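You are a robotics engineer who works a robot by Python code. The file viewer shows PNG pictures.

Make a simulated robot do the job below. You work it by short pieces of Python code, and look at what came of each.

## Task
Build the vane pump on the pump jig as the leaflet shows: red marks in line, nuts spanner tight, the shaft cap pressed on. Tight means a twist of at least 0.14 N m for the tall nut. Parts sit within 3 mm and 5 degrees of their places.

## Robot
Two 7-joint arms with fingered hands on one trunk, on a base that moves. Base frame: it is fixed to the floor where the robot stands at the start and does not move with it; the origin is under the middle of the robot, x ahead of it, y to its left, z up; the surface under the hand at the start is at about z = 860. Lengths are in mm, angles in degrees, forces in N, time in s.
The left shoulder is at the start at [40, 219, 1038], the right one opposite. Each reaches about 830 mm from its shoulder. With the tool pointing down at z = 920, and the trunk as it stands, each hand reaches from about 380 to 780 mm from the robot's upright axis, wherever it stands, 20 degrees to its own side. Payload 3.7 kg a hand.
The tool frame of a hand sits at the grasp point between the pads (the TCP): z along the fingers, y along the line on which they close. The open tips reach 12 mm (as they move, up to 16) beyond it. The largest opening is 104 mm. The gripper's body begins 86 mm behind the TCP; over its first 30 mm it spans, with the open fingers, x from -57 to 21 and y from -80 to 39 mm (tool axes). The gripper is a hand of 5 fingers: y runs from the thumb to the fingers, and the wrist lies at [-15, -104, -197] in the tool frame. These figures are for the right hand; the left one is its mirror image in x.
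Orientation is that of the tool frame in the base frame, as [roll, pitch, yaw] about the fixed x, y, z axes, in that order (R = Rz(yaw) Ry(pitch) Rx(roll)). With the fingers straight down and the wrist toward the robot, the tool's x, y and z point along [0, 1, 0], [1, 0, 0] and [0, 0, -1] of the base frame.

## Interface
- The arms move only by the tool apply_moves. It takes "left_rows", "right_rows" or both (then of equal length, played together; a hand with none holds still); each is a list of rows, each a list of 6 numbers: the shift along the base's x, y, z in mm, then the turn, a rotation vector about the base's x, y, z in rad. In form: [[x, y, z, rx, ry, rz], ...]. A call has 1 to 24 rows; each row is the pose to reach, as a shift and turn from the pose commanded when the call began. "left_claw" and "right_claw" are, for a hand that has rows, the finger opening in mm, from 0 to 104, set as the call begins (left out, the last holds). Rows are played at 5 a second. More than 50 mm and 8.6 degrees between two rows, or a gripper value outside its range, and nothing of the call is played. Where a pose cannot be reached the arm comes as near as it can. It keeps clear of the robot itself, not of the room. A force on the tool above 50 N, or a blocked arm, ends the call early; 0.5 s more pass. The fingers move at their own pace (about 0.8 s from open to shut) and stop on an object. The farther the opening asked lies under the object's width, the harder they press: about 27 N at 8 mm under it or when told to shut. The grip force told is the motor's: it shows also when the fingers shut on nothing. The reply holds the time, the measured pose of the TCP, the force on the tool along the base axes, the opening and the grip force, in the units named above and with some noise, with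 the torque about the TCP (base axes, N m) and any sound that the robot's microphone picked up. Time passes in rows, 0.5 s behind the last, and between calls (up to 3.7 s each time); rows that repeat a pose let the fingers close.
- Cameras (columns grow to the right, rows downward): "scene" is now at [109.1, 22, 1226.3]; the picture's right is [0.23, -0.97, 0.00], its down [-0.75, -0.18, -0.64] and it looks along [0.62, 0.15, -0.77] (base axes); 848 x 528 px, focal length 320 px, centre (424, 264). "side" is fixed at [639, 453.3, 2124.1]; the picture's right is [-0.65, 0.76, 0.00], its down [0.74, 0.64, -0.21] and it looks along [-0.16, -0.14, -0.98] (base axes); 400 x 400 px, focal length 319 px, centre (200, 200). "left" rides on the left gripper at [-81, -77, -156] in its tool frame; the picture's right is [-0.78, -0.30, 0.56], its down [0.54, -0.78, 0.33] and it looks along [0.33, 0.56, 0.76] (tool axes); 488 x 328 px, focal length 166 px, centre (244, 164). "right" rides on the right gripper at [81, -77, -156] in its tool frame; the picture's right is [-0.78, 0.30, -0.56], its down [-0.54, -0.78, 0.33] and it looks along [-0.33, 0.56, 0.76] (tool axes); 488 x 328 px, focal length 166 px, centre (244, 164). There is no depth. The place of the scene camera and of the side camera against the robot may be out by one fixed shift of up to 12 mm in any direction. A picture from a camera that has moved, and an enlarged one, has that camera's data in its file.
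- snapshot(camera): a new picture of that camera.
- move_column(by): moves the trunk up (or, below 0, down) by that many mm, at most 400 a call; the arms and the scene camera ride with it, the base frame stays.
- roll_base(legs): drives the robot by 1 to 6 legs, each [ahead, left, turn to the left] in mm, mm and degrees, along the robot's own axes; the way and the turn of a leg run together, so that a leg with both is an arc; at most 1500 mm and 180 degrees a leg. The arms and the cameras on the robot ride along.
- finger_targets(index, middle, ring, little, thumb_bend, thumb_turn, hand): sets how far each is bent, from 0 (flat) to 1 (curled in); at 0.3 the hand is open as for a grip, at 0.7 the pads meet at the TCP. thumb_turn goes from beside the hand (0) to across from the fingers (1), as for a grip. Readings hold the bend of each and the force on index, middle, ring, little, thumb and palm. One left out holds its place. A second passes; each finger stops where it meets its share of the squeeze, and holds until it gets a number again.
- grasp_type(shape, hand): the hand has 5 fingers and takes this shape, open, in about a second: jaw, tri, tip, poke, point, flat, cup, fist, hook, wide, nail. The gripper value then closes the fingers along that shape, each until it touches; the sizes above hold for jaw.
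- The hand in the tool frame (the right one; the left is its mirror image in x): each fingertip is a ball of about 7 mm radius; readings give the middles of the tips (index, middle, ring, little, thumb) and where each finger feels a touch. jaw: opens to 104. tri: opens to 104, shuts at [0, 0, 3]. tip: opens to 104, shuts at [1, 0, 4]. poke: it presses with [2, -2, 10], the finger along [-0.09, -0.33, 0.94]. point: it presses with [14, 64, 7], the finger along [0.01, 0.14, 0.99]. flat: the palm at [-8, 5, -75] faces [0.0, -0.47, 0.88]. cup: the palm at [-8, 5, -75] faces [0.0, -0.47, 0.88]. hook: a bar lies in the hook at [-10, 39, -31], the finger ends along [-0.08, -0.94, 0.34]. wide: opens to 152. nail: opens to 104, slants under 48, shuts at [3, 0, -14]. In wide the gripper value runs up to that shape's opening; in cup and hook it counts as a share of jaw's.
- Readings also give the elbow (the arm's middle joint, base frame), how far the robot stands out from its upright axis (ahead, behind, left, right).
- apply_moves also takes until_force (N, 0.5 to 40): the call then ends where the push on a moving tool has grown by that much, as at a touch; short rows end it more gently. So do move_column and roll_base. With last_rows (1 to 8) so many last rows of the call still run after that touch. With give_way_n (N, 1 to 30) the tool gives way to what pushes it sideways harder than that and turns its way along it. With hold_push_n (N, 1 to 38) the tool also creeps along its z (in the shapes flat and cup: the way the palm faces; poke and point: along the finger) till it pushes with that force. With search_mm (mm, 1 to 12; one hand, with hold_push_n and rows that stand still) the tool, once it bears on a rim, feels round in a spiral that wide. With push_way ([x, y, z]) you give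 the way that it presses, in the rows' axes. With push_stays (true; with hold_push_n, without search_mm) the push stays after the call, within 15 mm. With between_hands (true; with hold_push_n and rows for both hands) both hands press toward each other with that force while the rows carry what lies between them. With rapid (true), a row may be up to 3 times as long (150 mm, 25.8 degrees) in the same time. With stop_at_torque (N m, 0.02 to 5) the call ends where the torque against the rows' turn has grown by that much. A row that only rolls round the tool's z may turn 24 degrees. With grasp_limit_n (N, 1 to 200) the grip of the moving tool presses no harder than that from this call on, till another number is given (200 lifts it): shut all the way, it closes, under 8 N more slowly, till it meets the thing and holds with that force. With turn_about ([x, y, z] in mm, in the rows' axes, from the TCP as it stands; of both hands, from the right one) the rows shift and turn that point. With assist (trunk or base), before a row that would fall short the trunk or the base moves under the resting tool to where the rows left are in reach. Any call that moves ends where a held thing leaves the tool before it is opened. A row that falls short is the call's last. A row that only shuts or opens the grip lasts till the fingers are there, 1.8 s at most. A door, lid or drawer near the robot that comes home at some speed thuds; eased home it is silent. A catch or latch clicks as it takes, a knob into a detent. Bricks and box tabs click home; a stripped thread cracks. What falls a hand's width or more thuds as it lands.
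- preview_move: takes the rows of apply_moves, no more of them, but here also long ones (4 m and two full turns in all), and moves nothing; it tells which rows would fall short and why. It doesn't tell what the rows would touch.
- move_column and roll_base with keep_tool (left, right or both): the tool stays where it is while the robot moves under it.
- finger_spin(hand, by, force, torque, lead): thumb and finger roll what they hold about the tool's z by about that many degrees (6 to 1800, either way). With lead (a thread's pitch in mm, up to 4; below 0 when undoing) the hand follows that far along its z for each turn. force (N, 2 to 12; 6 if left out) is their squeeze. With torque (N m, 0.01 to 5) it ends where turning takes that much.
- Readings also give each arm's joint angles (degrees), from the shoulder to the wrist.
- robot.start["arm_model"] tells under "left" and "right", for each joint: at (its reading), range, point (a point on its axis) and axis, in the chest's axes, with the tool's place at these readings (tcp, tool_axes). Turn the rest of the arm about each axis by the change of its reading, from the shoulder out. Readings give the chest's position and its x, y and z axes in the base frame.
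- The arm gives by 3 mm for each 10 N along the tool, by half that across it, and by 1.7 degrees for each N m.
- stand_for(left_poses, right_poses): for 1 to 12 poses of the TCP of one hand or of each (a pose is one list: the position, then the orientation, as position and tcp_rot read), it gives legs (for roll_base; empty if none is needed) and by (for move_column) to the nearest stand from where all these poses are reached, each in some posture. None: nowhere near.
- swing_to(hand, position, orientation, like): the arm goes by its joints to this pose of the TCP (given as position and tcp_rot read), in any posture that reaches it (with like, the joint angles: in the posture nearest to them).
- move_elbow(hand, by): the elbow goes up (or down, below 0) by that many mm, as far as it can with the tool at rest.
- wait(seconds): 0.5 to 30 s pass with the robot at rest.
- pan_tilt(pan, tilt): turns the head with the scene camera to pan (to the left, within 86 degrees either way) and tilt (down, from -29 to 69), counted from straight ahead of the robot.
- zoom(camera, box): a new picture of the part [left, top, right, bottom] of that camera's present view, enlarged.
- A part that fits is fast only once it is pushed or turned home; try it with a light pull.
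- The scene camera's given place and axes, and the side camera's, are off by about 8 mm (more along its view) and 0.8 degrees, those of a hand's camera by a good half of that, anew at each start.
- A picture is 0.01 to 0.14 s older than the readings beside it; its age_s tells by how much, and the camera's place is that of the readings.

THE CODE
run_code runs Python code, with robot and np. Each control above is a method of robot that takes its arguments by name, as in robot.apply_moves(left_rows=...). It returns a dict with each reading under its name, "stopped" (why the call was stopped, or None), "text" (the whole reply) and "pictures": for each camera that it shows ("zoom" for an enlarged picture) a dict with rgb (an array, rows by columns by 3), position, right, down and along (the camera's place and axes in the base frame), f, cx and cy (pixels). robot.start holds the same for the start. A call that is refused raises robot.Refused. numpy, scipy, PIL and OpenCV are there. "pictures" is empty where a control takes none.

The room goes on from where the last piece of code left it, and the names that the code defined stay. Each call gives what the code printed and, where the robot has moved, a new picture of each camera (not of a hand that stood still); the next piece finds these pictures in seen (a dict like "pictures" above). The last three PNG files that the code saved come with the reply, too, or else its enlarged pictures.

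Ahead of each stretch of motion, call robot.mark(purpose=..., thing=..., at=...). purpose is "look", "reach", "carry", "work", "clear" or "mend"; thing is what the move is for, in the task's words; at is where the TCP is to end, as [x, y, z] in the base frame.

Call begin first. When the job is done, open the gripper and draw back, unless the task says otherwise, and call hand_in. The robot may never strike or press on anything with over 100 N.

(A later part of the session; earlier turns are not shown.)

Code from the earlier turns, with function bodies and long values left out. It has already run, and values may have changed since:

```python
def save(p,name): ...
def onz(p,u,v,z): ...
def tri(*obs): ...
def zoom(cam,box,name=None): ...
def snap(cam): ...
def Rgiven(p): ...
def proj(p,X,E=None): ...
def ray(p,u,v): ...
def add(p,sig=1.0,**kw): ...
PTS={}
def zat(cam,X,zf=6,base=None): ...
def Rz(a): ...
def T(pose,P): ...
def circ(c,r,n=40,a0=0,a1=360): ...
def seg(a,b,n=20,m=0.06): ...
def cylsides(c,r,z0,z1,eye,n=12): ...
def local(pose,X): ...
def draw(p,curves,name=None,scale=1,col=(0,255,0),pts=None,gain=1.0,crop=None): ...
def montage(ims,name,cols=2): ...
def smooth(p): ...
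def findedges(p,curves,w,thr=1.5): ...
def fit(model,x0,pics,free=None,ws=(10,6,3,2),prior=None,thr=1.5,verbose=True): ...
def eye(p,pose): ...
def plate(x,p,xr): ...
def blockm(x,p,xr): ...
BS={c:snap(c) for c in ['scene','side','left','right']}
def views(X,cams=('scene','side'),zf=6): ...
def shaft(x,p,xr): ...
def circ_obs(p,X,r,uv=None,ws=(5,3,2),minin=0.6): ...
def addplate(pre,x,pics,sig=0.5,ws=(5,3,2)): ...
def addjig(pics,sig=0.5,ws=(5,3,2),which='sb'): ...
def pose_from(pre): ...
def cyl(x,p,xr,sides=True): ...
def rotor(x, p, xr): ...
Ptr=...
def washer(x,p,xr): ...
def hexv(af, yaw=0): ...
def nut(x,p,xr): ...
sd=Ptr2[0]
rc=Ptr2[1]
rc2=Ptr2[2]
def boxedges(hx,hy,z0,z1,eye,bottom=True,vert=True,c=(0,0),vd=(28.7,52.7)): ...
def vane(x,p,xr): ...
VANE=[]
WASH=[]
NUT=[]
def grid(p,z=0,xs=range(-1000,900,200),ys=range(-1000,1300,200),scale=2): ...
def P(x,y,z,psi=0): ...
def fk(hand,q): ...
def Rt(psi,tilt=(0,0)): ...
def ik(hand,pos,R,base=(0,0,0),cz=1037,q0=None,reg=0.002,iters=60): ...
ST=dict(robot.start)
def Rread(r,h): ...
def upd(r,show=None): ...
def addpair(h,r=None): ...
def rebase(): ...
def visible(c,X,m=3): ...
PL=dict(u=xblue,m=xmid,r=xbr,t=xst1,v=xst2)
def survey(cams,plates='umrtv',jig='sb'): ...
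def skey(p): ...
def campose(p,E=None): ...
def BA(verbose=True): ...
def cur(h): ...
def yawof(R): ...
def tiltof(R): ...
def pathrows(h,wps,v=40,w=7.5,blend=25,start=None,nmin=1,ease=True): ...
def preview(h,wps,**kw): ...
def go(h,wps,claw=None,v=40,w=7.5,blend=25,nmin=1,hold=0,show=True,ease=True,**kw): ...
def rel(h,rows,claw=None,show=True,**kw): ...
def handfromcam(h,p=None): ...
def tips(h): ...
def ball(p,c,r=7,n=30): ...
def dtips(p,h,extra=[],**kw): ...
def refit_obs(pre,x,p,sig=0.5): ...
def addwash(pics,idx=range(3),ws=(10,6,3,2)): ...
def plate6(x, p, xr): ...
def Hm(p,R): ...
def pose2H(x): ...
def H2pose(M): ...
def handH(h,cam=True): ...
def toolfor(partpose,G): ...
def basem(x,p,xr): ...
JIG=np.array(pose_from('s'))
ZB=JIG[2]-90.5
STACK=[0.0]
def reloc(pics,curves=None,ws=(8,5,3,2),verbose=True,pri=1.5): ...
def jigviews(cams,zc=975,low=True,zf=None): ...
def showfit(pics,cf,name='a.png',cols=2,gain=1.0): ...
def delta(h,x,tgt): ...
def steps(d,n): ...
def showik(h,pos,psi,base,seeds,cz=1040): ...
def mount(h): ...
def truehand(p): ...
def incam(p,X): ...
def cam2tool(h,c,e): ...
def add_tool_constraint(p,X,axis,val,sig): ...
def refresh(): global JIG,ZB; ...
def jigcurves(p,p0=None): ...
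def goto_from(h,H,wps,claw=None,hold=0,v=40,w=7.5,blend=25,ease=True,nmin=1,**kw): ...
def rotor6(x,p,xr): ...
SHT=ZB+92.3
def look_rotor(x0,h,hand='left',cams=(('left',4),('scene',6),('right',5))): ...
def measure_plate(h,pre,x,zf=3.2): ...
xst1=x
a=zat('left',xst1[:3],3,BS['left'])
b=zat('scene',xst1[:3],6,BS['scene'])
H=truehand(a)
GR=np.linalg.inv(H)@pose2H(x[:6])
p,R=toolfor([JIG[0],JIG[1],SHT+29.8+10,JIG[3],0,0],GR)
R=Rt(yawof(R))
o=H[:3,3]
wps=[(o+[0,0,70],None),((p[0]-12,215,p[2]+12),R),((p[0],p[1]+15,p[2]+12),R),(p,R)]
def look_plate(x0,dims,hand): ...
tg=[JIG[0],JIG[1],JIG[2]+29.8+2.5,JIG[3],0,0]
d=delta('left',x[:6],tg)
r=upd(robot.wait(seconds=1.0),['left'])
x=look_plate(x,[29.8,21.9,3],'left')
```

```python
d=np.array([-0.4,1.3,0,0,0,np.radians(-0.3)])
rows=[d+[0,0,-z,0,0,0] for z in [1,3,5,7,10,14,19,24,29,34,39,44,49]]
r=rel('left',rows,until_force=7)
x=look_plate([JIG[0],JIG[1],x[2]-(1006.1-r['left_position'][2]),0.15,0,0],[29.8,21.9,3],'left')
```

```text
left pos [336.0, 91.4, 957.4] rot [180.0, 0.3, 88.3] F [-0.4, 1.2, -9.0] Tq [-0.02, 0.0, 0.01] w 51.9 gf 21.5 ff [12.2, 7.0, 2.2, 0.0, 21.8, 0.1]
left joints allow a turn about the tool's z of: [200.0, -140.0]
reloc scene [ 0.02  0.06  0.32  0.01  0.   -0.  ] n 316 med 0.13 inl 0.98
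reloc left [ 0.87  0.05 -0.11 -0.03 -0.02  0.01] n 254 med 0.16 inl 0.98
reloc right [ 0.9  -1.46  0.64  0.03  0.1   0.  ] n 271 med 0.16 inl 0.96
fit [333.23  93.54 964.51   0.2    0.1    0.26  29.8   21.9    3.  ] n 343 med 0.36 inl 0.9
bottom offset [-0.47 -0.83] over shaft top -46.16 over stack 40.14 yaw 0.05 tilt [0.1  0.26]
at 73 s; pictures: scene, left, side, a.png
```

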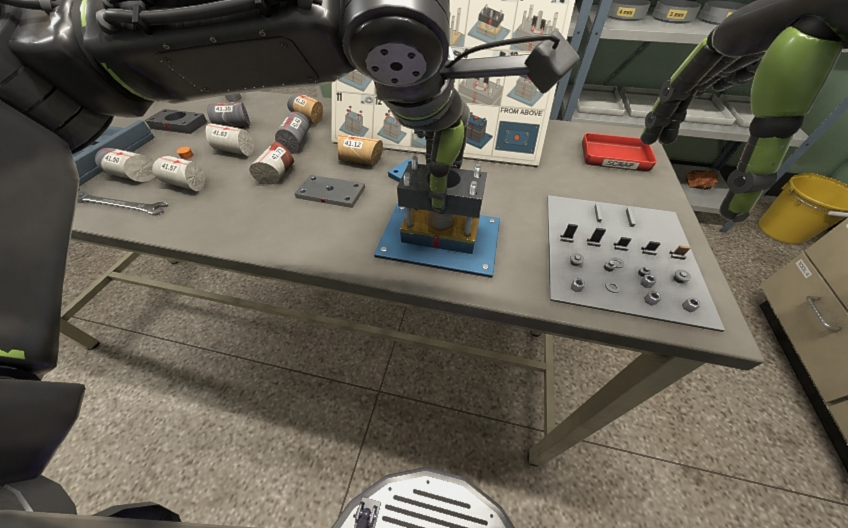

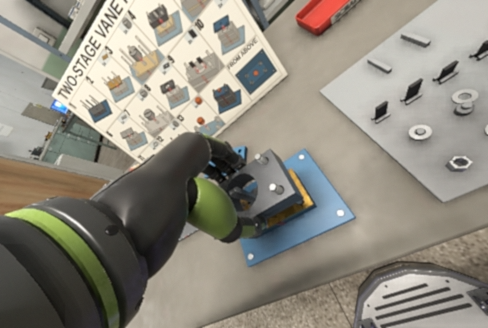

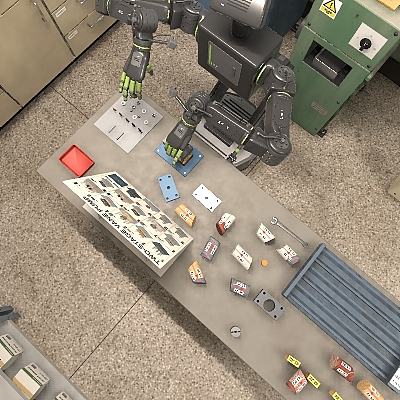

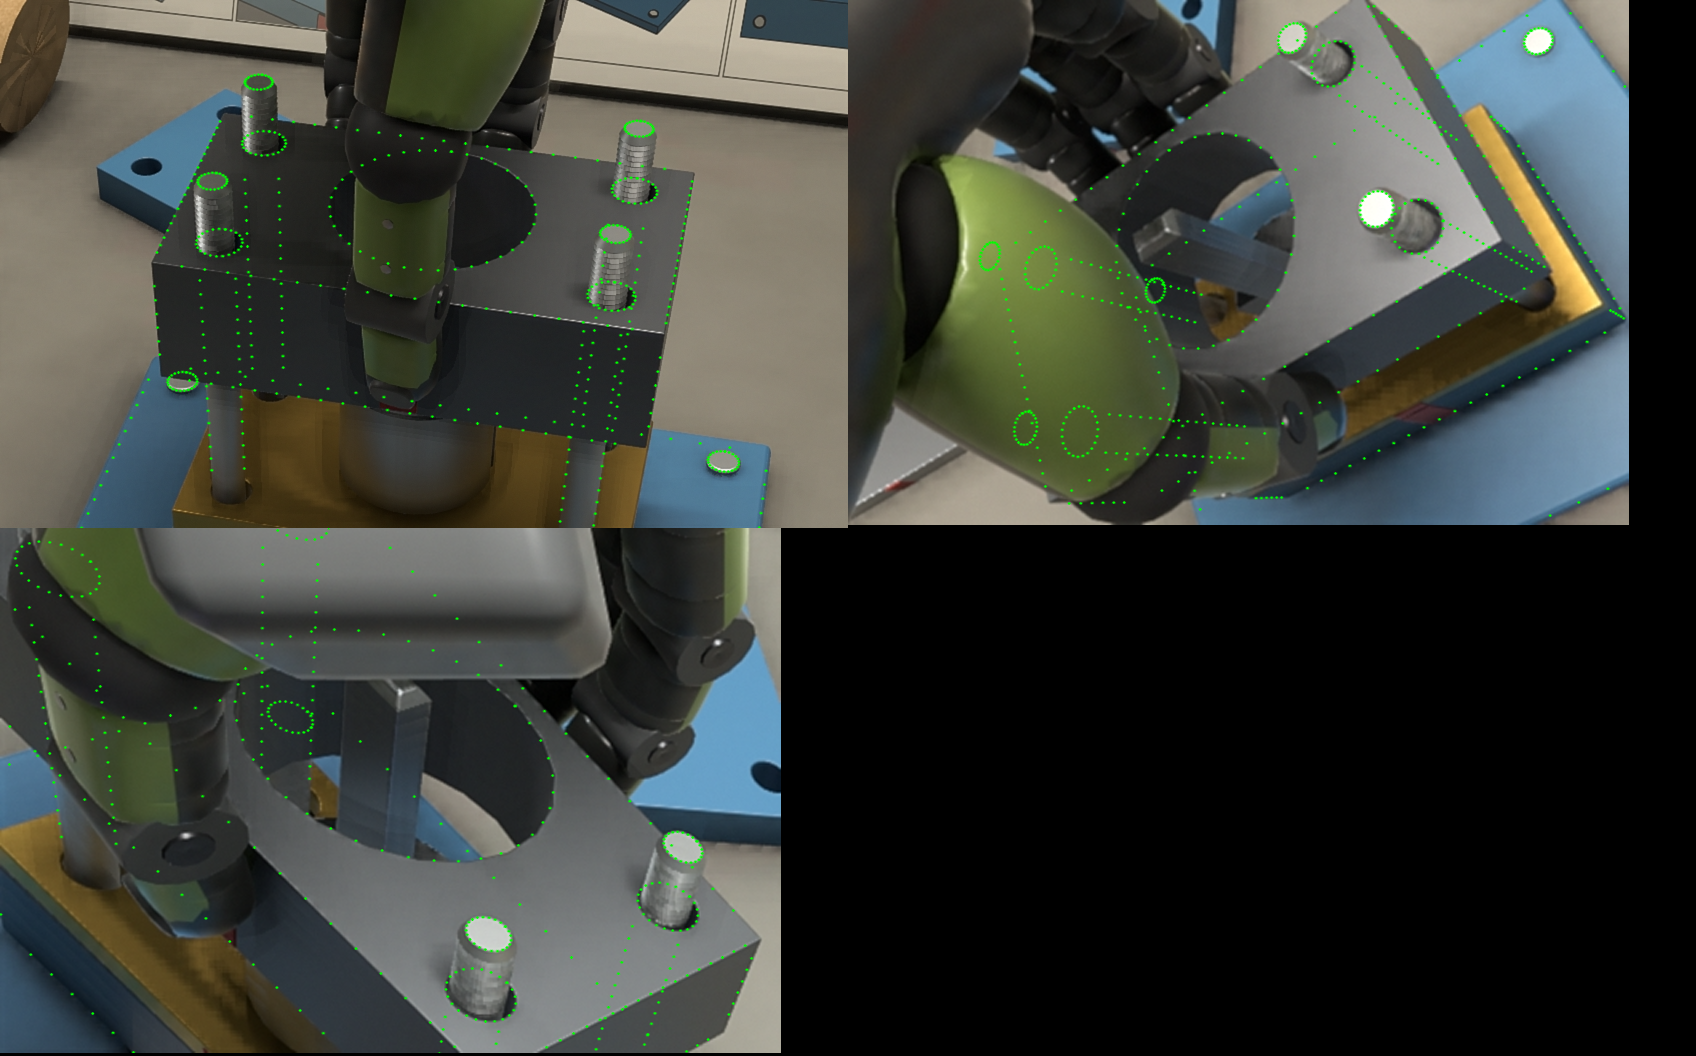

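```python
rows=[[0,0.7,-z] for z in [4,8,11,15,20,25,30,34,37,39,40.5,42,43.5]]
r=rel('left',rows,until_force=8);print(r.get('left_touch'))
x=look_plate([JIG[0],JIG[1],x[2]-(957.4-r['left_position'][2]),0.15,0,0],[29.8,21.9,3],'left')
```

```text
left pos [337.2, 93.2, 919.3] rot [180.0, 0.3, 88.3] F [0.8, 1.1, -7.5] Tq [0.02, -0.07, 0.0] w 51.9 gf 22.2 ff [12.5, 7.4, 2.3, 0.0, 21.9, 0.1]
STOPPED: stopped in row 13 (left hand): the force on the tool changed by as much as was asked; the commanded pose now lies on the row's line, as far along as the tool got
left joints allow a turn about the tool's z of: [220.0, -130.0] | stopped in row 13 (left hand): the force on the tool changed by as much as was asked; the commanded pose now lies on the row's line, as far along as the tool got
[[-6.0, 26.6, 4.3], [11.4, 27.0, 3.9], [27.1, 25.8, 0.2], None, [-2.3, -30.7, 2.9]]
reloc scene [ 0.11 -0.74  0.31 -0.1  -0.01 -0.01] n 352 med 0.19 inl 0.94
reloc left [-0.01  0.76  0.64  0.05 -0.01  0.02] n 214 med 0.13 inl 0.95
reloc right [ 0.91 -1.63  0.87  0.02  0.08  0.  ] n 286 med 0.16 inl 0.95
fit [334.24  94.33 924.37   0.34   0.08  -0.12  29.8   21.9    3.  ] n 318 med 0.32 inl 0.94
bottom offset [ 0.73 -0.05] over shaft top -86.3 over stack -0.0 yaw 0.2 tilt [ 0.08 -0.12]
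at 77 s; pictures: scene, left, side, a.png
```

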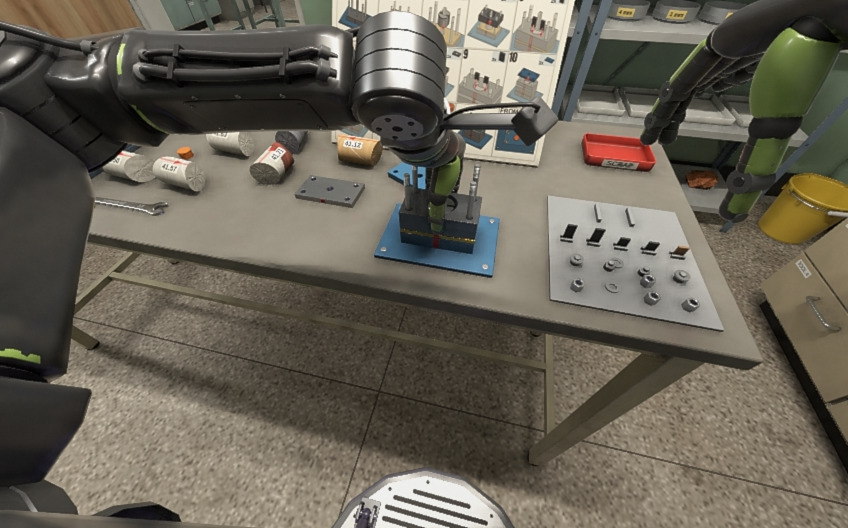

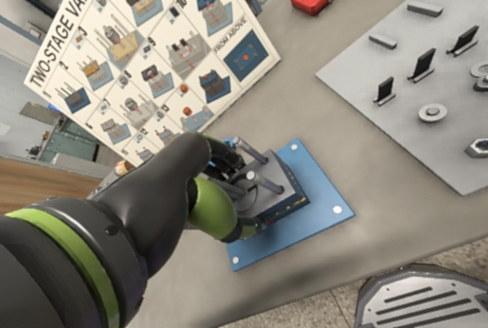

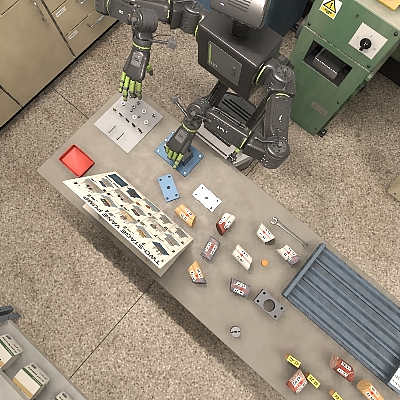

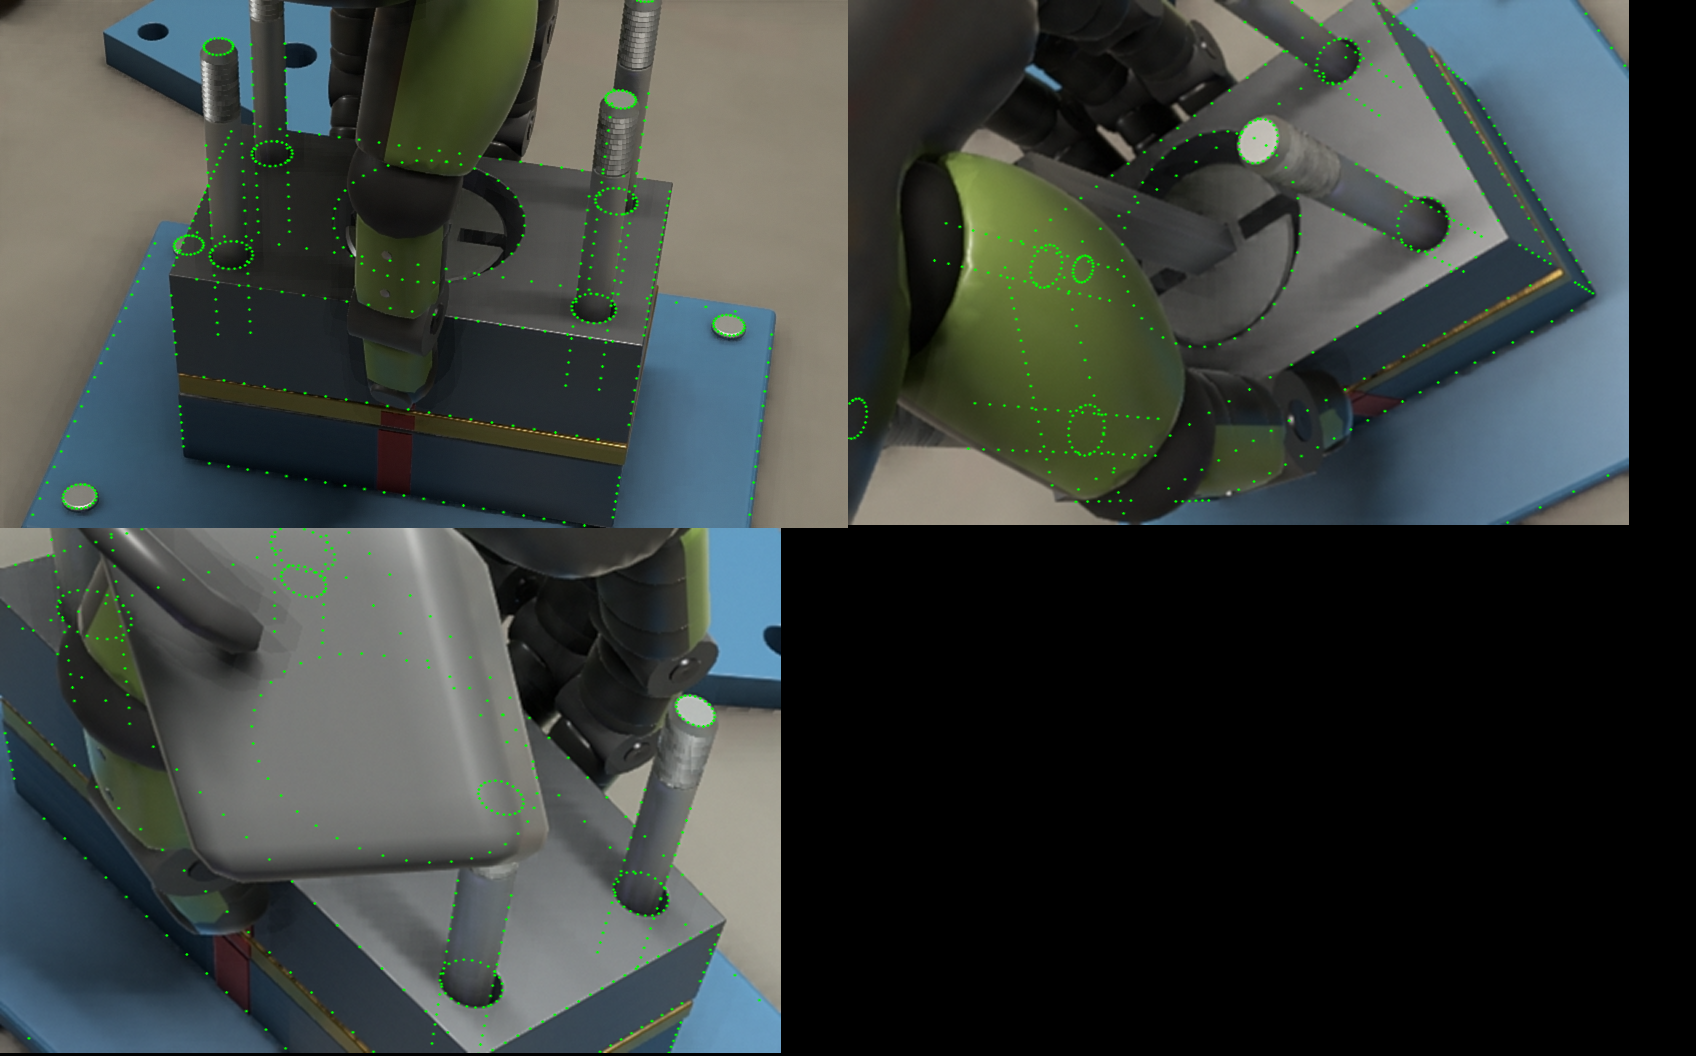

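```python
STACK[0]=35.8;XST=x.copy()
def camview(h,pos,psi,X):
    t,Rm=mount(h);R=Rt(psi);o=np.array(pos)+R@t;Y=(np.array(X)-o)@(R@Rm);return o,np.array([244+166.3*Y[0]/Y[2],164+166.3*Y[1]/Y[2]]),Y[2]
for pos,psi in [((420,320,985),-35),((400,303,985),-20),((400,303,985),-35),((400,303,960),-45),((390,303,985),-25)]:
    print(pos,psi,camview('left',pos,psi,[333,94,930]),camview('left',pos,psi,[333,80,960])[1],ik('left',pos,Rt(psi),(-126,16,0.9),1035,ST['left_joint angles'])[:3])
robot.mark(purpose='clear',thing='thick stator',at=[400,305,985])
r=rel('left',[[0,0,0],[0,0,0],[0,0,3],[0,0,20],[0,0,50],[0,0,82]],claw=96)
r=go('left',[((345,150,1015),Rt(-8)),((400,305,985),Rt(-30))],v=38);addpair('left')
```

```text
(420, 320, 985) -35 (array([ 310.47,  297.81, 1141.  ]), array([421.5 ,  58.18]), np.float64(184.46201194417986)) [435.3  20.8] (array([ 97.74,  57.13, -73.76,  83.66,  97.09, -76.4 ,  -7.9 ]), np.float64(1.866044055825896e-13), np.float64(38.60084017545489))
(400, 303, 985) -20 (array([ 299.94,  253.22, 1141.  ]), array([448.83,  91.83]), np.float64(161.9605900919253)) [475.81  53.83] (array([100.8 ,  59.86, -77.25,  96.24,  87.48, -75.82,  16.98]), np.float64(5.418466265915616e-13), np.float64(39.17967711285617))
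(400, 303, 985) -35 (array([ 290.47,  280.81, 1141.  ]), array([392.2 ,  71.89]), np.float64(196.63050997692488)) [401.3   38.86] (array([ 98.23,  59.11, -74.15,  90.49,  96.66, -75.86,  -2.79]), np.float64(3.158638097579119e-13), np.float64(39.1396514944761))
(400, 303, 960) -45 (array([ 288.28,  300.17, 1116.  ]), array([358.81,  51.34]), np.float64(202.15937639685365)) [360.87  17.51] (array([ 93.51,  58.94, -72.32,  87.91, 101.34, -75.11, -15.87]), np.float64(2.0836240497023982e-13), np.float64(39.894479109327534))
(390, 303, 985) -25 (array([ 285.98,  262.13, 1141.  ]), array([416.85,  81.57]), np.float64(179.56674653246148)) [433.99  46.18] (array([100.12,  61.28, -76.13,  96.93,  90.75, -75.59,  11.44]), np.float64(2.857252925629127e-13), np.float64(39.4131371557056))
left pos [335.9, 94.0, 999.7] rot [-179.9, 0.3, 88.3] F [0.3, -0.3, 0.6] Tq [-0.06, -0.02, 0.03] w 94.1 gf 0.1 ff [0.1, 0.1, 0.0, 0.0, 0.0, 0.1]
left joints allow a turn about the tool's z of: [160.0, -130.0]
left pos [400.4, 304.7, 985.9] rot [179.8, -0.1, 60.0] F [-0.1, 0.5, -0.8] Tq [0.04, 0.0, -0.03] w 94.0 gf 0.1 ff [0.0, 0.0, 0.1, 0.0, 0.0, 0.1]
left joints allow a turn about the tool's z of: [80.0, -160.0]
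at 82 s; pictures: scene, left, side
```

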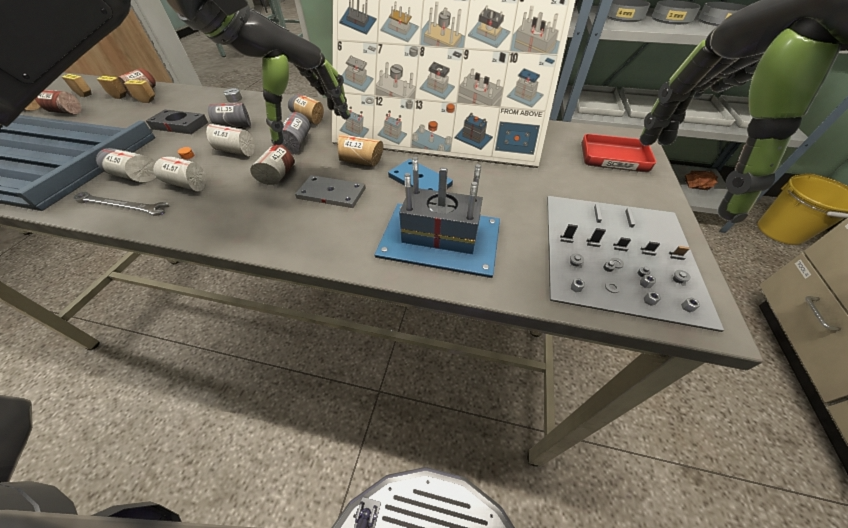

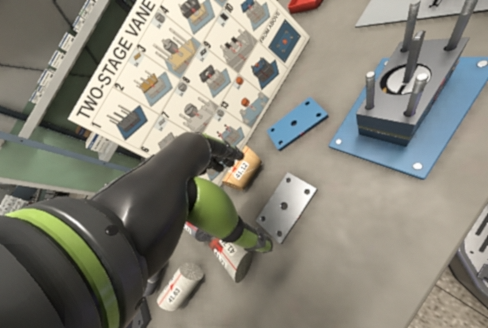

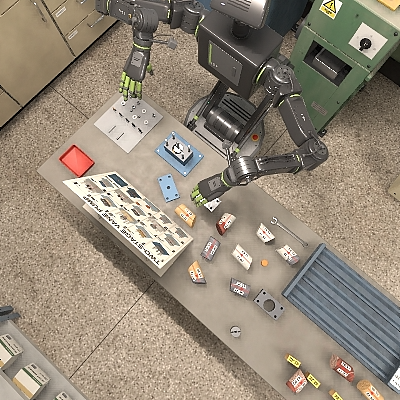

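```python
rebase()
PL['m'][:4]=pose_from('m');PL['u'][:4]=pose_from('u')
refit_obs('m',PL['m'],zat('left',PL['m'][:3],4,BS['left']));refit_obs('u',PL['u'],zat('left',PL['u'][:3],4,BS['left']))
jp=[zat('left',[JIG[0],JIG[1],920],2.5,BS['left'])];reloc(jp);addjig(jp)
Ps=BA();refresh();SHT=ZB+92.3
def rotortop(x,p,xr):
    r=17.72;sw,si=2.3,7.6
    cs=[circ((0,0,0),r,30,-78,78),circ((0,0,0),r,30,102,258)]
    for t in(-1,1):
        cs+=[seg((s*sw,t*si,0),(s*sw,t*(r-1),0),12,.1) for s in(-1,1)]+[seg((-sw,t*si,0),(sw,t*si,0),5,.2)]
    return [T(x[:4],c) for c in cs]
def measure_stage(zt,th):
    global XST,XRO,STATIC
    near,far=jigviews(['scene','left','right'],zt,zf=6);reloc(near+far)
    XST=fit(plate6,[JIG[0],JIG[1],zt,JIG[3],0,0,th,21.9,3],near+far,free=[0,1,2,3,7],ws=(6,4,3,2))
    XRO=fit(rotortop,[JIG[0],JIG[1],zt-0.2,JIG[3]],near,ws=(5,3,2))
    print('stator-jig',XST[:4]-[JIG[0],JIG[1],ZB,JIG[3]],'rotor-jig',XRO-[JIG[0],JIG[1],ZB,JIG[3]])
    showfit(near,lambda p:plate6(XST,p,XST)+rotortop(XRO,p,XRO))
measure_stage(ZB+36,29.8)
```

```text
m left ['NL', 'NR', 'FL', 'FR']
u left ['NL', 'NR', 'FL', 'FR']
reloc left [ 0.16 -0.48 -0.67 -0.05 -0.07  0.01] n 242 med 0.14 inl 0.98
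left ['sNL', 'sFL', 'bFL']
cost 36.1 n 720
scene [ 4.74  3.42 16.15  1.25  0.16  0.72] +- [0.66 1.48 1.78 0.05 0.04 0.04]
side [ 4.33  3.29 10.6   0.01  0.43 -0.39] +- [1.86 1.93 2.26 0.08 0.08 0.04]
left [ 0.16  0.16 -4.3  -0.23 -0.35  0.13] +- [1.33 0.89 1.75 0.06 0.06 0.05]
right [ 2.76 -2.3   5.57  0.04 -0.01  0.  ] +- [1.34 0.89 1.76 0.06 0.06 0.05]
JIG [333.83  94.19 978.79   0.13]
reloc scene [-0.06 -0.14  0.14 -0.03 -0.01 -0.01] n 456 med 0.16 inl 0.98
reloc left [ 0.45 -0.38 -0.58 -0.08 -0.11 -0.  ] n 258 med 0.14 inl 0.96
reloc right [-0.01 -0.   -0.71  0.07  0.07  0.01] n 428 med 0.14 inl 0.99
fit [334.5   94.12 924.12   0.26   0.     0.    29.8   21.86   3.  ] n 808 med 0.25 inl 0.96
fit [334.05  94.   923.91   0.17] n 269 med 0.17 inl 0.98
stator-jig [ 0.67 -0.07 35.83  0.13] rotor-jig [ 0.22 -0.18 35.62  0.04]
at 82 s; pictures: a.png
```

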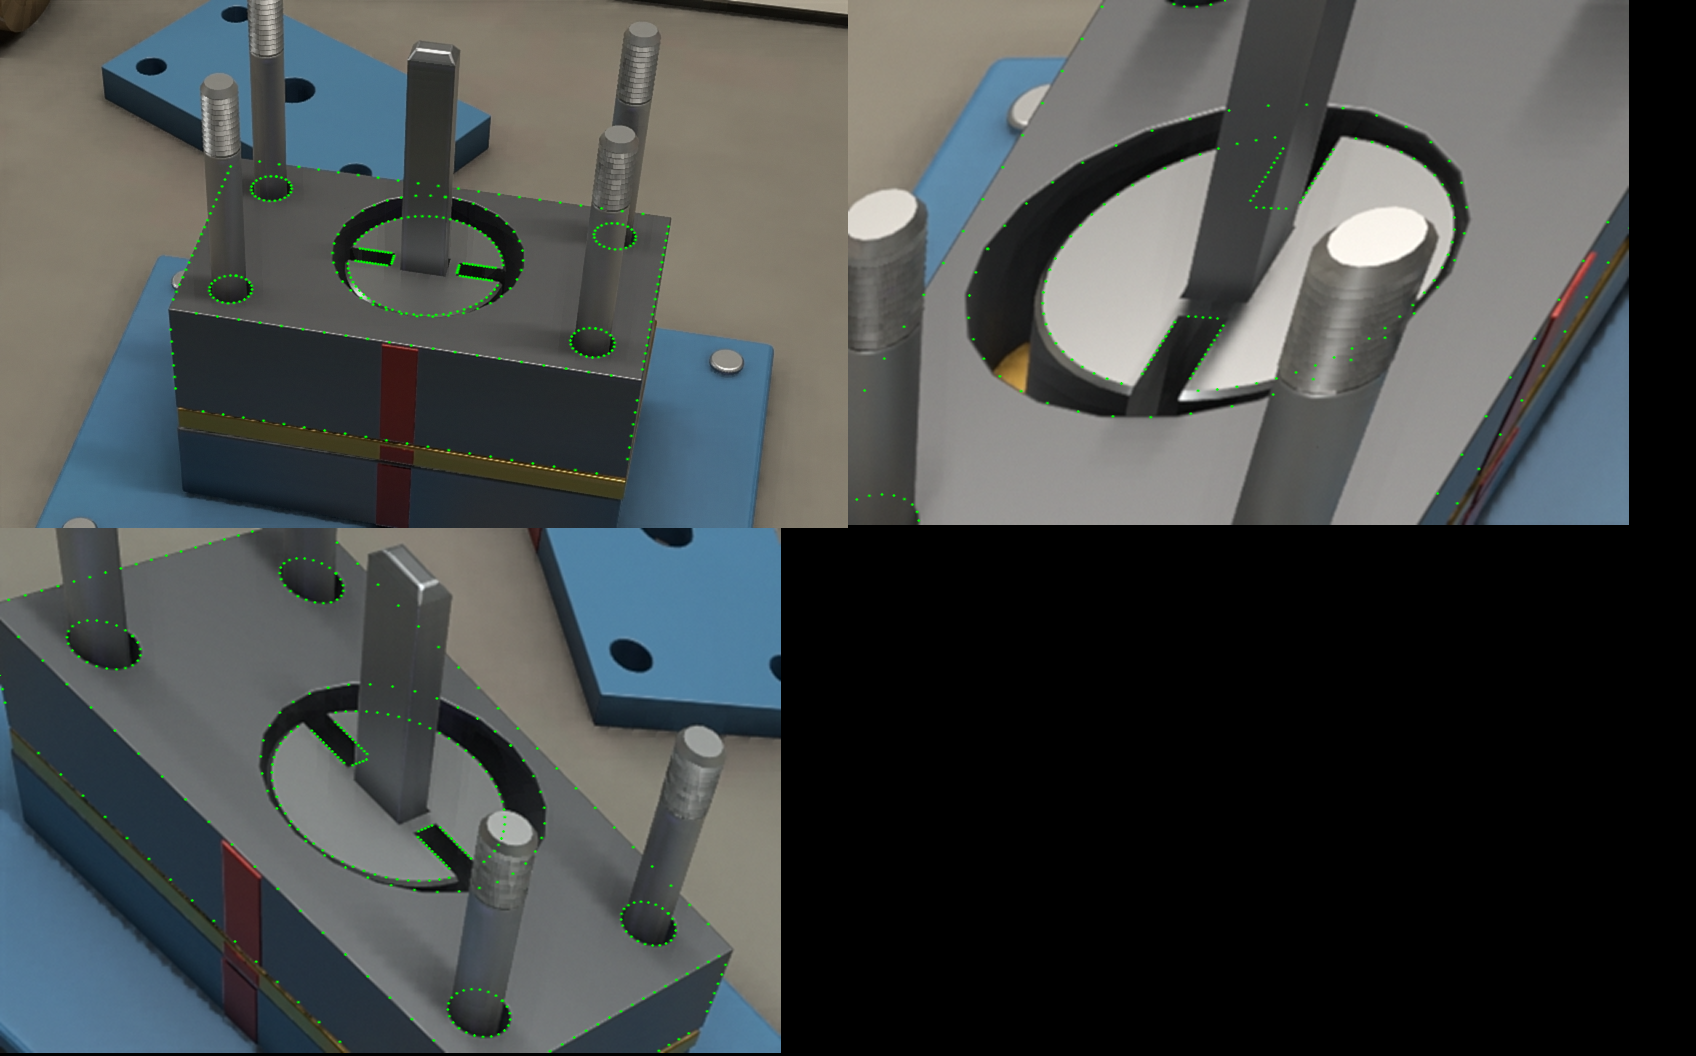

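```python
def refit_vanes():
    for i,pi in enumerate([0,0,0,1,1]):
        VANE[i]=fit(vane,VANE[i],[Ptr[pi],sd,rc],free=range(4),ws=(12,8,5,3,2))
refit_vanes()
v=VANE[0];R=Rt(0);p=np.r_[v[:2],v[2]+32]-R@[1,0,0]
robot.mark(purpose='reach',thing='tall vane',at=[float(p[0]),float(p[1]),float(v[2]-2)])
r=upd(robot.grasp_type(shape='tip',hand='right'));print(r['right_fingertips'])
r=go('right',[(p+[-15,-8,45],R),(p,R)],v=32,claw=20,hold=1);print(r['right_fingertips'],r['right_bend']);addpair('right')
rebase();a=zat('right',v[:3],5,BS['right']);b=zat('scene',v[:3]+[0,0,15],6,BS['scene']);c=zat('left',v[:3]+[0,0,30],6,BS['left'])
montage([dtips(a,'right',vane(v,a,v),scale=1.6),dtips(b,'right',vane(v,b,v)),dtips(c,'right',scale=1.6)],'a.png')
```

```text
fit [369.09 -90.9  892.79   0.83   1.78   6.43  28.92] n 229 med 0.11 inl 0.97
fit [ 366.44 -126.59  896.3     0.29    1.77    6.47   28.81] n 113 med 0.16 inl 0.92
fit [ 369.25 -165.8   882.8     0.96    1.8     6.47   18.69] n 228 med 0.13 inl 0.98
fit [ 369.35 -203.29  882.75    1.13    1.79    6.48   18.63] n 227 med 0.13 inl 0.99
fit [ 369.51 -240.84  882.44    0.29    1.98    6.64   17.77] n 229 med 0.17 inl 0.95
[[1.2, 58.7, 1.9], [-9.3, -4.4, -45.8], [-25.1, -6.6, -51.6], [-36.9, -7.8, -56.8], [-0.6, -58.8, 3.2]]
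right pos [369.5, -90.5, 926.5] rot [-179.9, 0.0, 90.2] F [-0.4, -0.1, 0.5] Tq [0.02, 0.02, -0.02] w 17.5 gf 0.1 ff [0.0, 0.0, 0.0, 0.0, 0.0, 0.0]
right joints allow a turn about the tool's z of: [140.0, -200.0]
[[0.4, 16.0, 3.8], [-8.8, -2.8, -47.2], [-24.5, -6.8, -54.6], [-36.4, -8.3, -61.4], [0.0, -17.1, 3.3]] [0.63, 0.93, 0.95, 0.96, 0.63, 1.0]
at 85 s; pictures: scene, right, side, a.png
```

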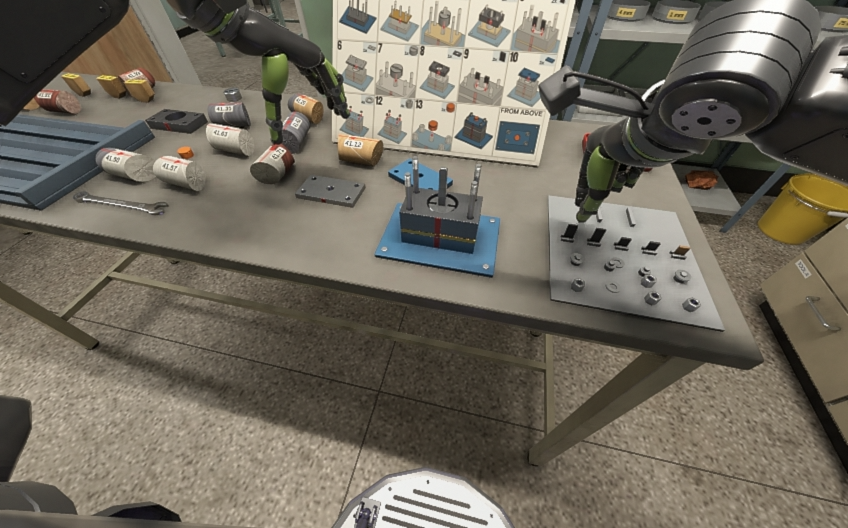

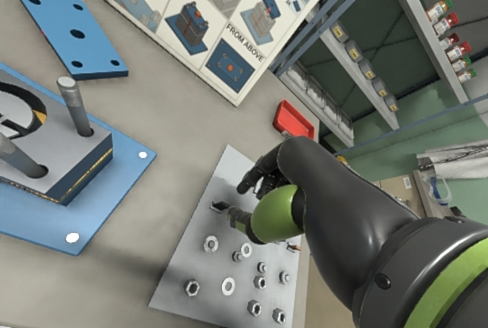

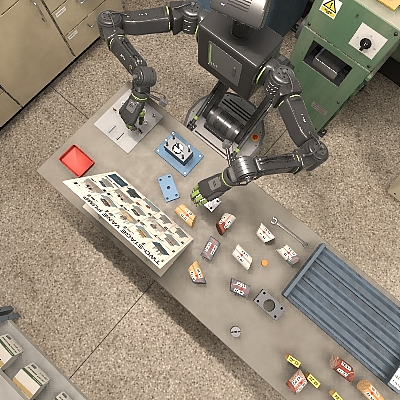

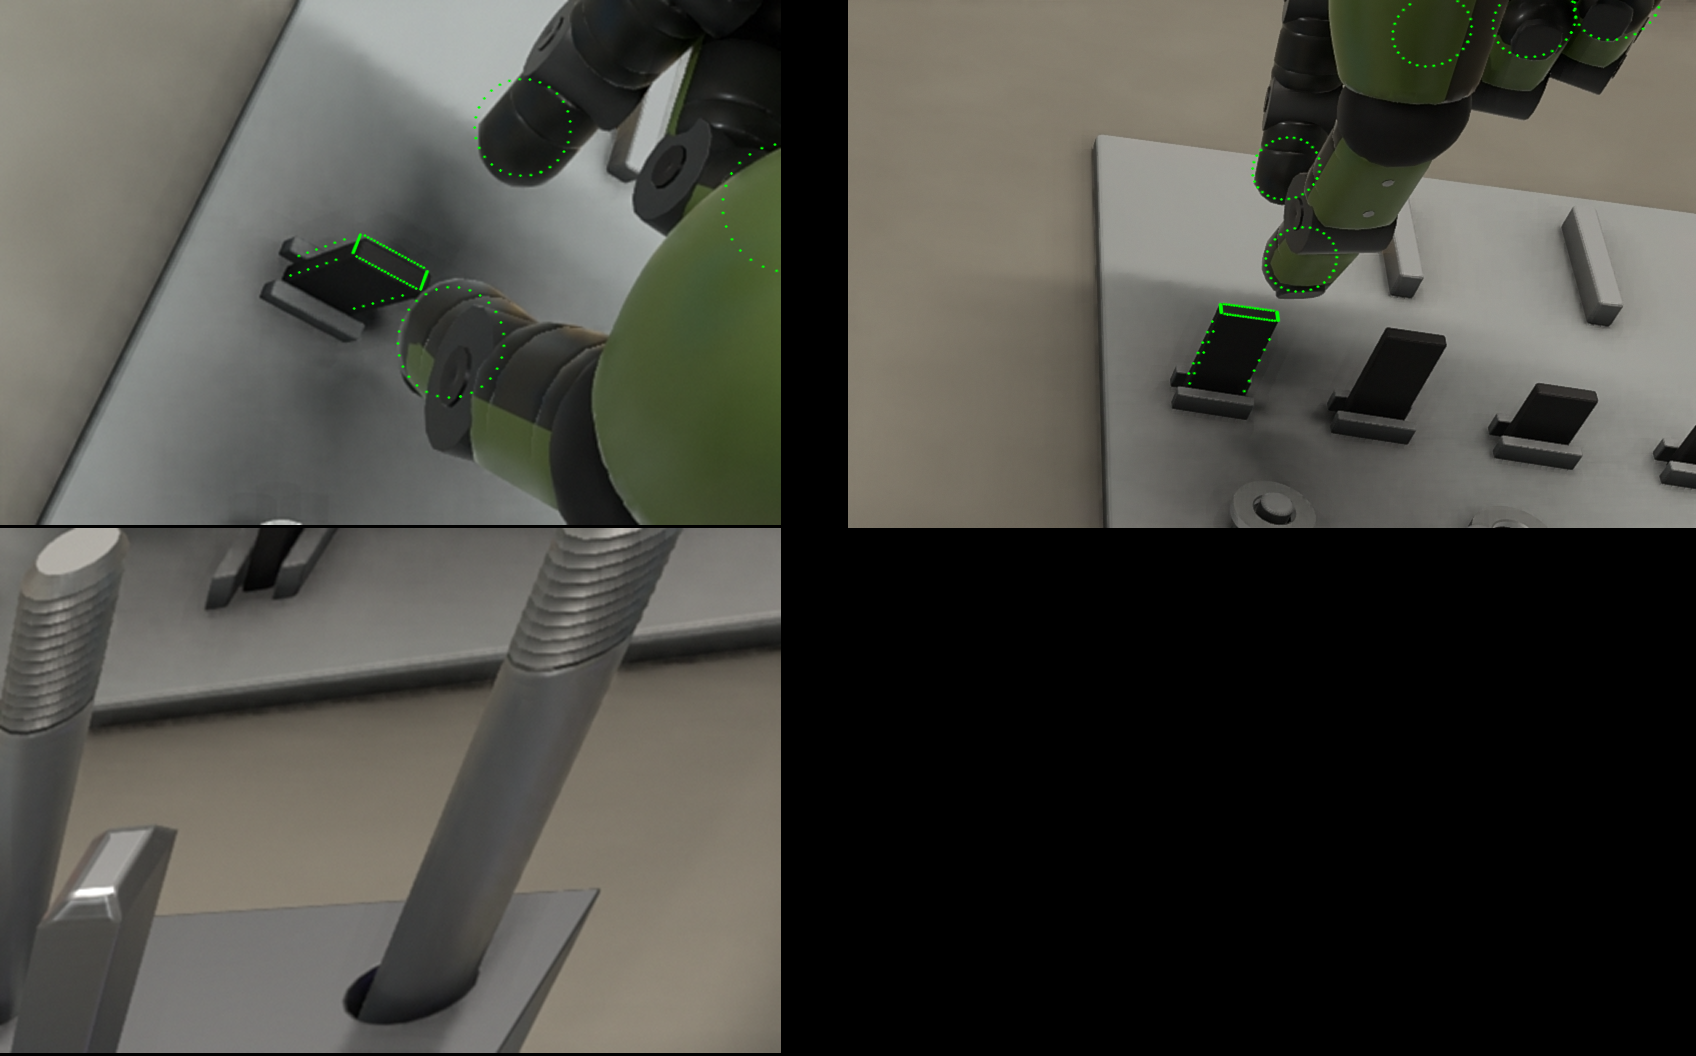

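```python
VANE[1][:4]=VANE[0][:4]+[0.07,-37.45,0,0];VANE[1]=fit(vane,VANE[1],[Ptr[0],sd,rc],free=range(4),ws=(3,2))
sh=np.array([2.1,-1.0,-1.42])
for i,pi in enumerate([0,0,2,1]):
    WASH[i][:3]+=sh;WASH[i][3:]=[9.0,4.72];WASH[i]=fit(washer,WASH[i],[Ptr[pi],sd,rc,rc2],free=range(3),ws=(4,3,2))
for i,pi in enumerate([2,3,3,3]):
    NUT[i][:3]+=sh;NUT[i][4:]=[12.93,12.05,4.36];NUT[i]=fit(nut,NUT[i],[Ptr[pi],sd,rc2],free=range(4),ws=(4,3,2))
ONTRAY=dict(v=[0,1,2,3,4],w=[0,1,2,3],n=[0,1,2,3])
def traycurves(p):
    return sum([vane(VANE[i],p,VANE[i]) for i in ONTRAY['v']]+[washer(WASH[i],p,WASH[i]) for i in ONTRAY['w']]+[nut(NUT[i],p,NUT[i]) for i in ONTRAY['n']],[])
def tray_hand(X,show=True,pri=2.0):
    rebase();a=zat('right',X,6,BS['right']);b=zat('right',[320,-150,870],2.5,BS['right'])
    reloc([a,b],traycurves,pri=pri);H=truehand(a);print('hand',H[:3,3],yawof(H[:3,:3]).round(2),tiltof(H[:3,:3]),'read',ST['right_position'])
    if show: showfit([a,b],traycurves)
    return H,a
H,a=tray_hand(v[:3]);addwash([zat('right',PTS['w0'],4,BS['right'])],ws=(4,3,2))
```

```text
fit [ 369.19 -128.31  892.79    0.96    1.77    6.47   28.81] n 209 med 0.15 inl 0.95
fit [324.2  -99.93 873.78   9.     4.72] n 245 med 0.16 inl 0.99
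fit [ 336.68 -156.51  865.71    9.      4.72] n 263 med 0.13 inl 0.97
fit [ 291.07 -145.02  865.71    9.      4.72] n 218 med 0.09 inl 1.0
fit [ 324.71 -232.56  873.71    9.      4.72] n 197 med 0.14 inl 0.94
fit [279.42 -98.62 875.18  23.04  12.93  12.05   4.36] n 189 med 0.17 inl 0.91
fit [ 307.06 -188.54  875.29   16.56   12.93   12.05    4.36] n 228 med 0.21 inl 0.93
fit [ 279.37 -188.04  875.3   -30.3    12.93   12.05    4.36] n 207 med 0.15 inl 0.9
fit [ 279.5  -232.11  875.24   30.38   12.93   12.05    4.36] n 182 med 0.15 inl 0.91
reloc right [-1.07 -0.55  0.47  0.02  0.09  0.01] n 870 med 0.15 inl 0.94
hand [370.84 -90.2  926.39] 0.13 [-0.02  0.04] read [369.5, -90.5, 926.5]
right [0, 1]
at 85 s; pictures: a.png
```

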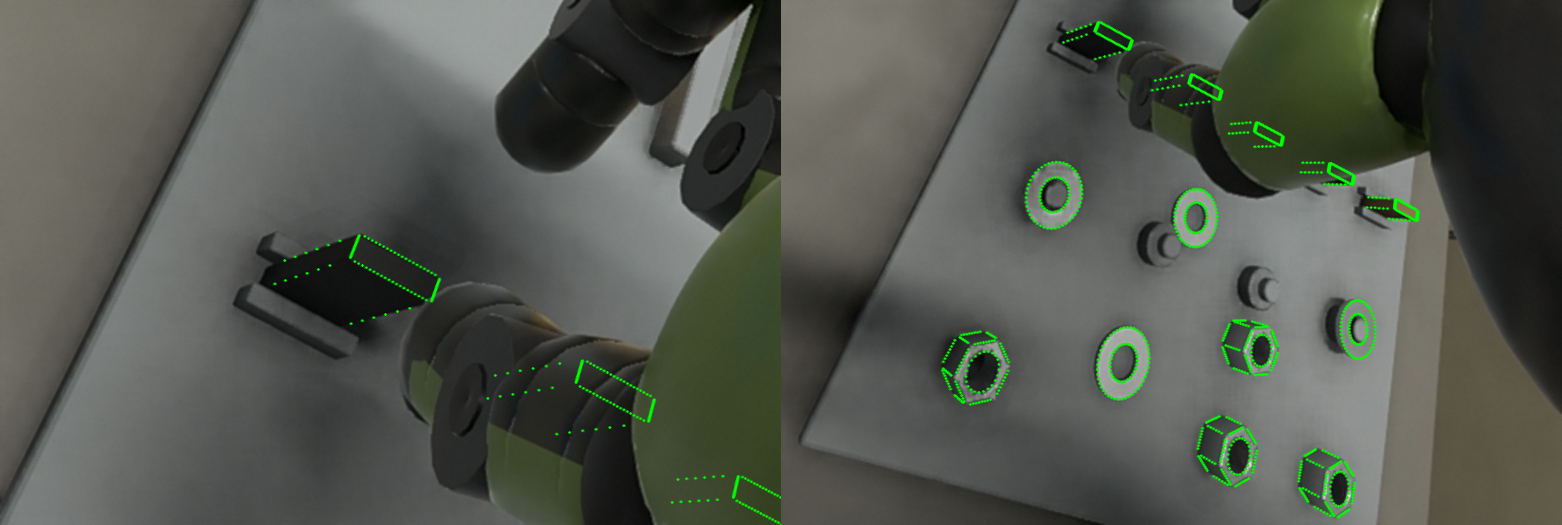

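```python
v=VANE[0];R=Rt(0.5);p=np.r_[v[:2],v[2]-2.5]-R@[0.2-0.8,-0.5,0]
r=goto_from('right',H,[(p+[0,0,12],R),(p,R)],v=14,claw=14,hold=1)
H,a=tray_hand(v[:3],False);print('err',H[:3,3]-p)
b=zat('scene',v[:3],6,BS['scene'])
montage([dtips(a,'right',vane(v,a,v),scale=1.6),dtips(b,'right',vane(v,b,v))],'a.png')
```

```text
right pos [368.1, -90.4, 889.6] rot [-179.9, 0.1, 90.6] F [0.4, -0.1, 0.5] Tq [-0.02, -0.02, -0.01] w 15.4 gf 0.0 ff [0.0, 0.1, 0.1, 0.0, 0.0, 0.1]
right joints allow a turn about the tool's z of: [130.0, -210.0]
reloc right [-1.39 -0.92  0.29  0.05  0.08  0.03] n 723 med 0.17 inl 0.94
hand [367.75 -90.44 889.7 ] 0.63 [-0.13 -0.01] read [368.1, -90.4, 889.6]
err [-1.83 -0.15 -0.59]
at 87 s; pictures: scene, right, side, a.png
```

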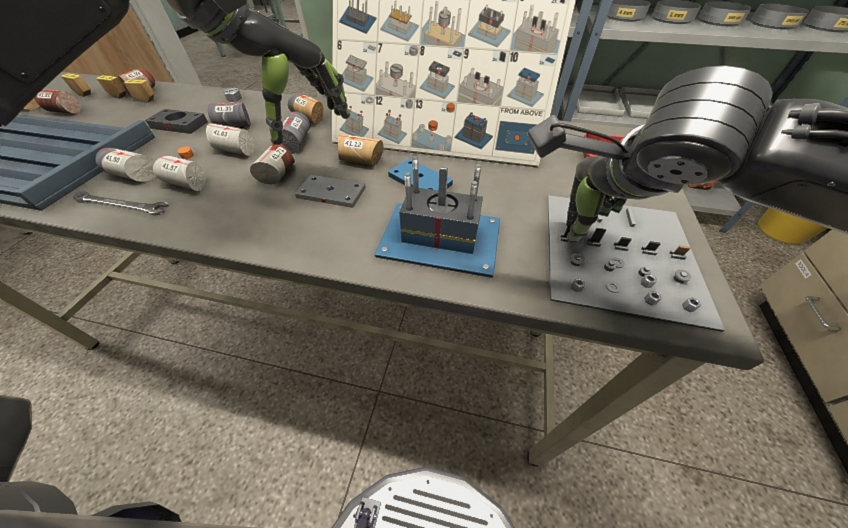

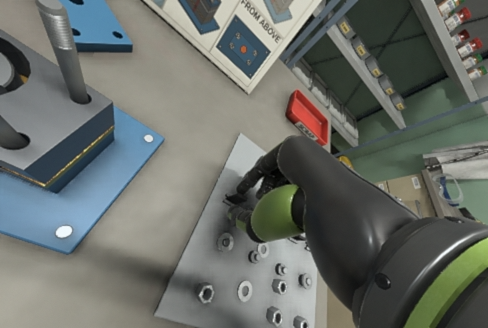

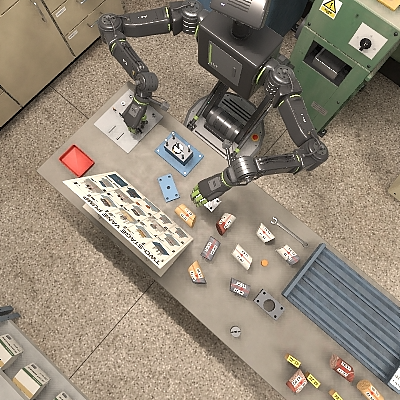

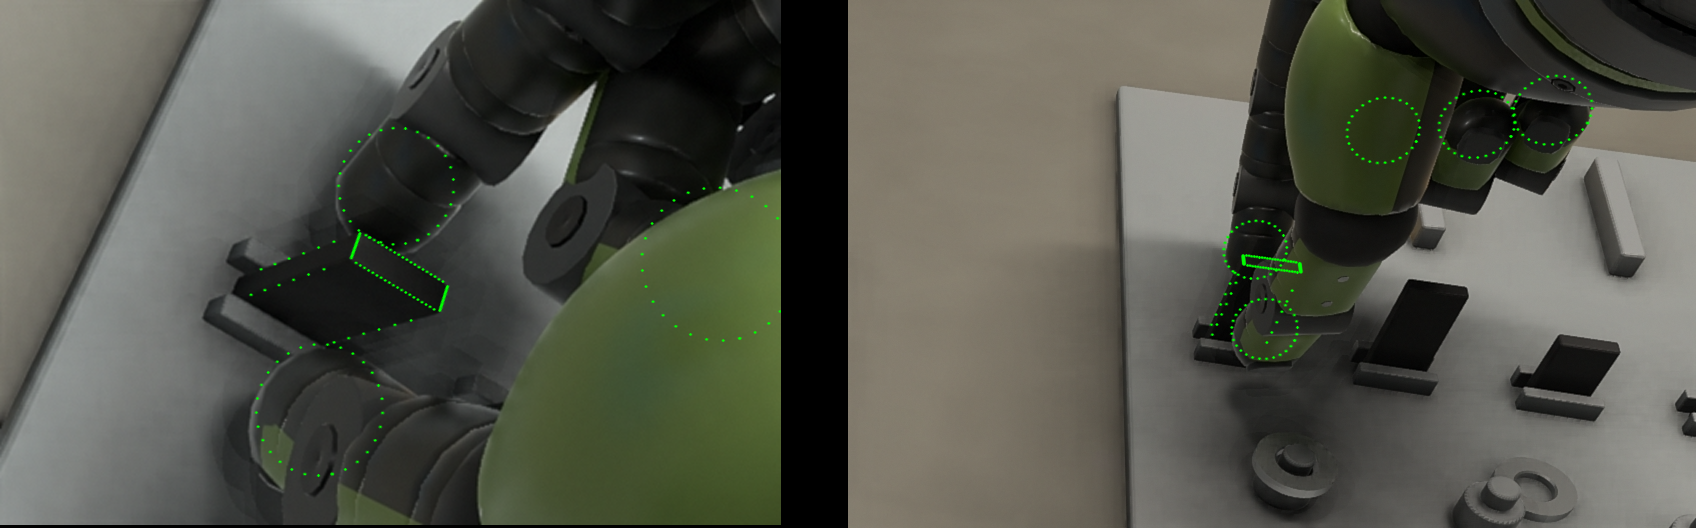

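```python
H0=H.copy()
r=rel('right',[[1.5,0,0]]*4,claw=0,grasp_limit_n=7);print(r['right_fingertips'],r.get('right_touch'))
H,a=tray_hand(v[:3],False);print('moved',H[:3,3]-H0[:3,3])
b=zat('scene',v[:3],6,BS['scene'])
montage([draw(a,vane(v,a,v),scale=1.6,gain=1.8),draw(b,vane(v,b,v),gain=1.8)],'a.png')
```

```text
right pos [369.7, -89.4, 890.0] rot [-179.8, 0.1, 90.6] F [0.1, 0.2, -0.1] Tq [-0.02, -0.01, 0.02] w 4.2 gf 6.7 ff [5.7, 0.0, 0.0, 0.0, 5.5, 0.1]
right joints allow a turn about the tool's z of: [140.0, -210.0]
[[0.4, 7.9, 2.6], [-9.5, -4.1, -50.2], [-24.4, -6.8, -57.8], [-35.7, -8.6, -64.1], [0.0, -7.9, 1.7]] [[1.2, 3.1, 3.0], None, None, None, [0.5, -1.5, 3.2]]
reloc right [ 0.12  0.09  1.34  0.05  0.21 -0.23] n 676 med 0.19 inl 0.95
hand [369.62 -89.84 889.07] 0.66 [-0.35  0.01] read [369.7, -89.4, 890.0]
moved [ 1.87  0.6  -0.63]
at 88 s; pictures: scene, right, side, a.png
```

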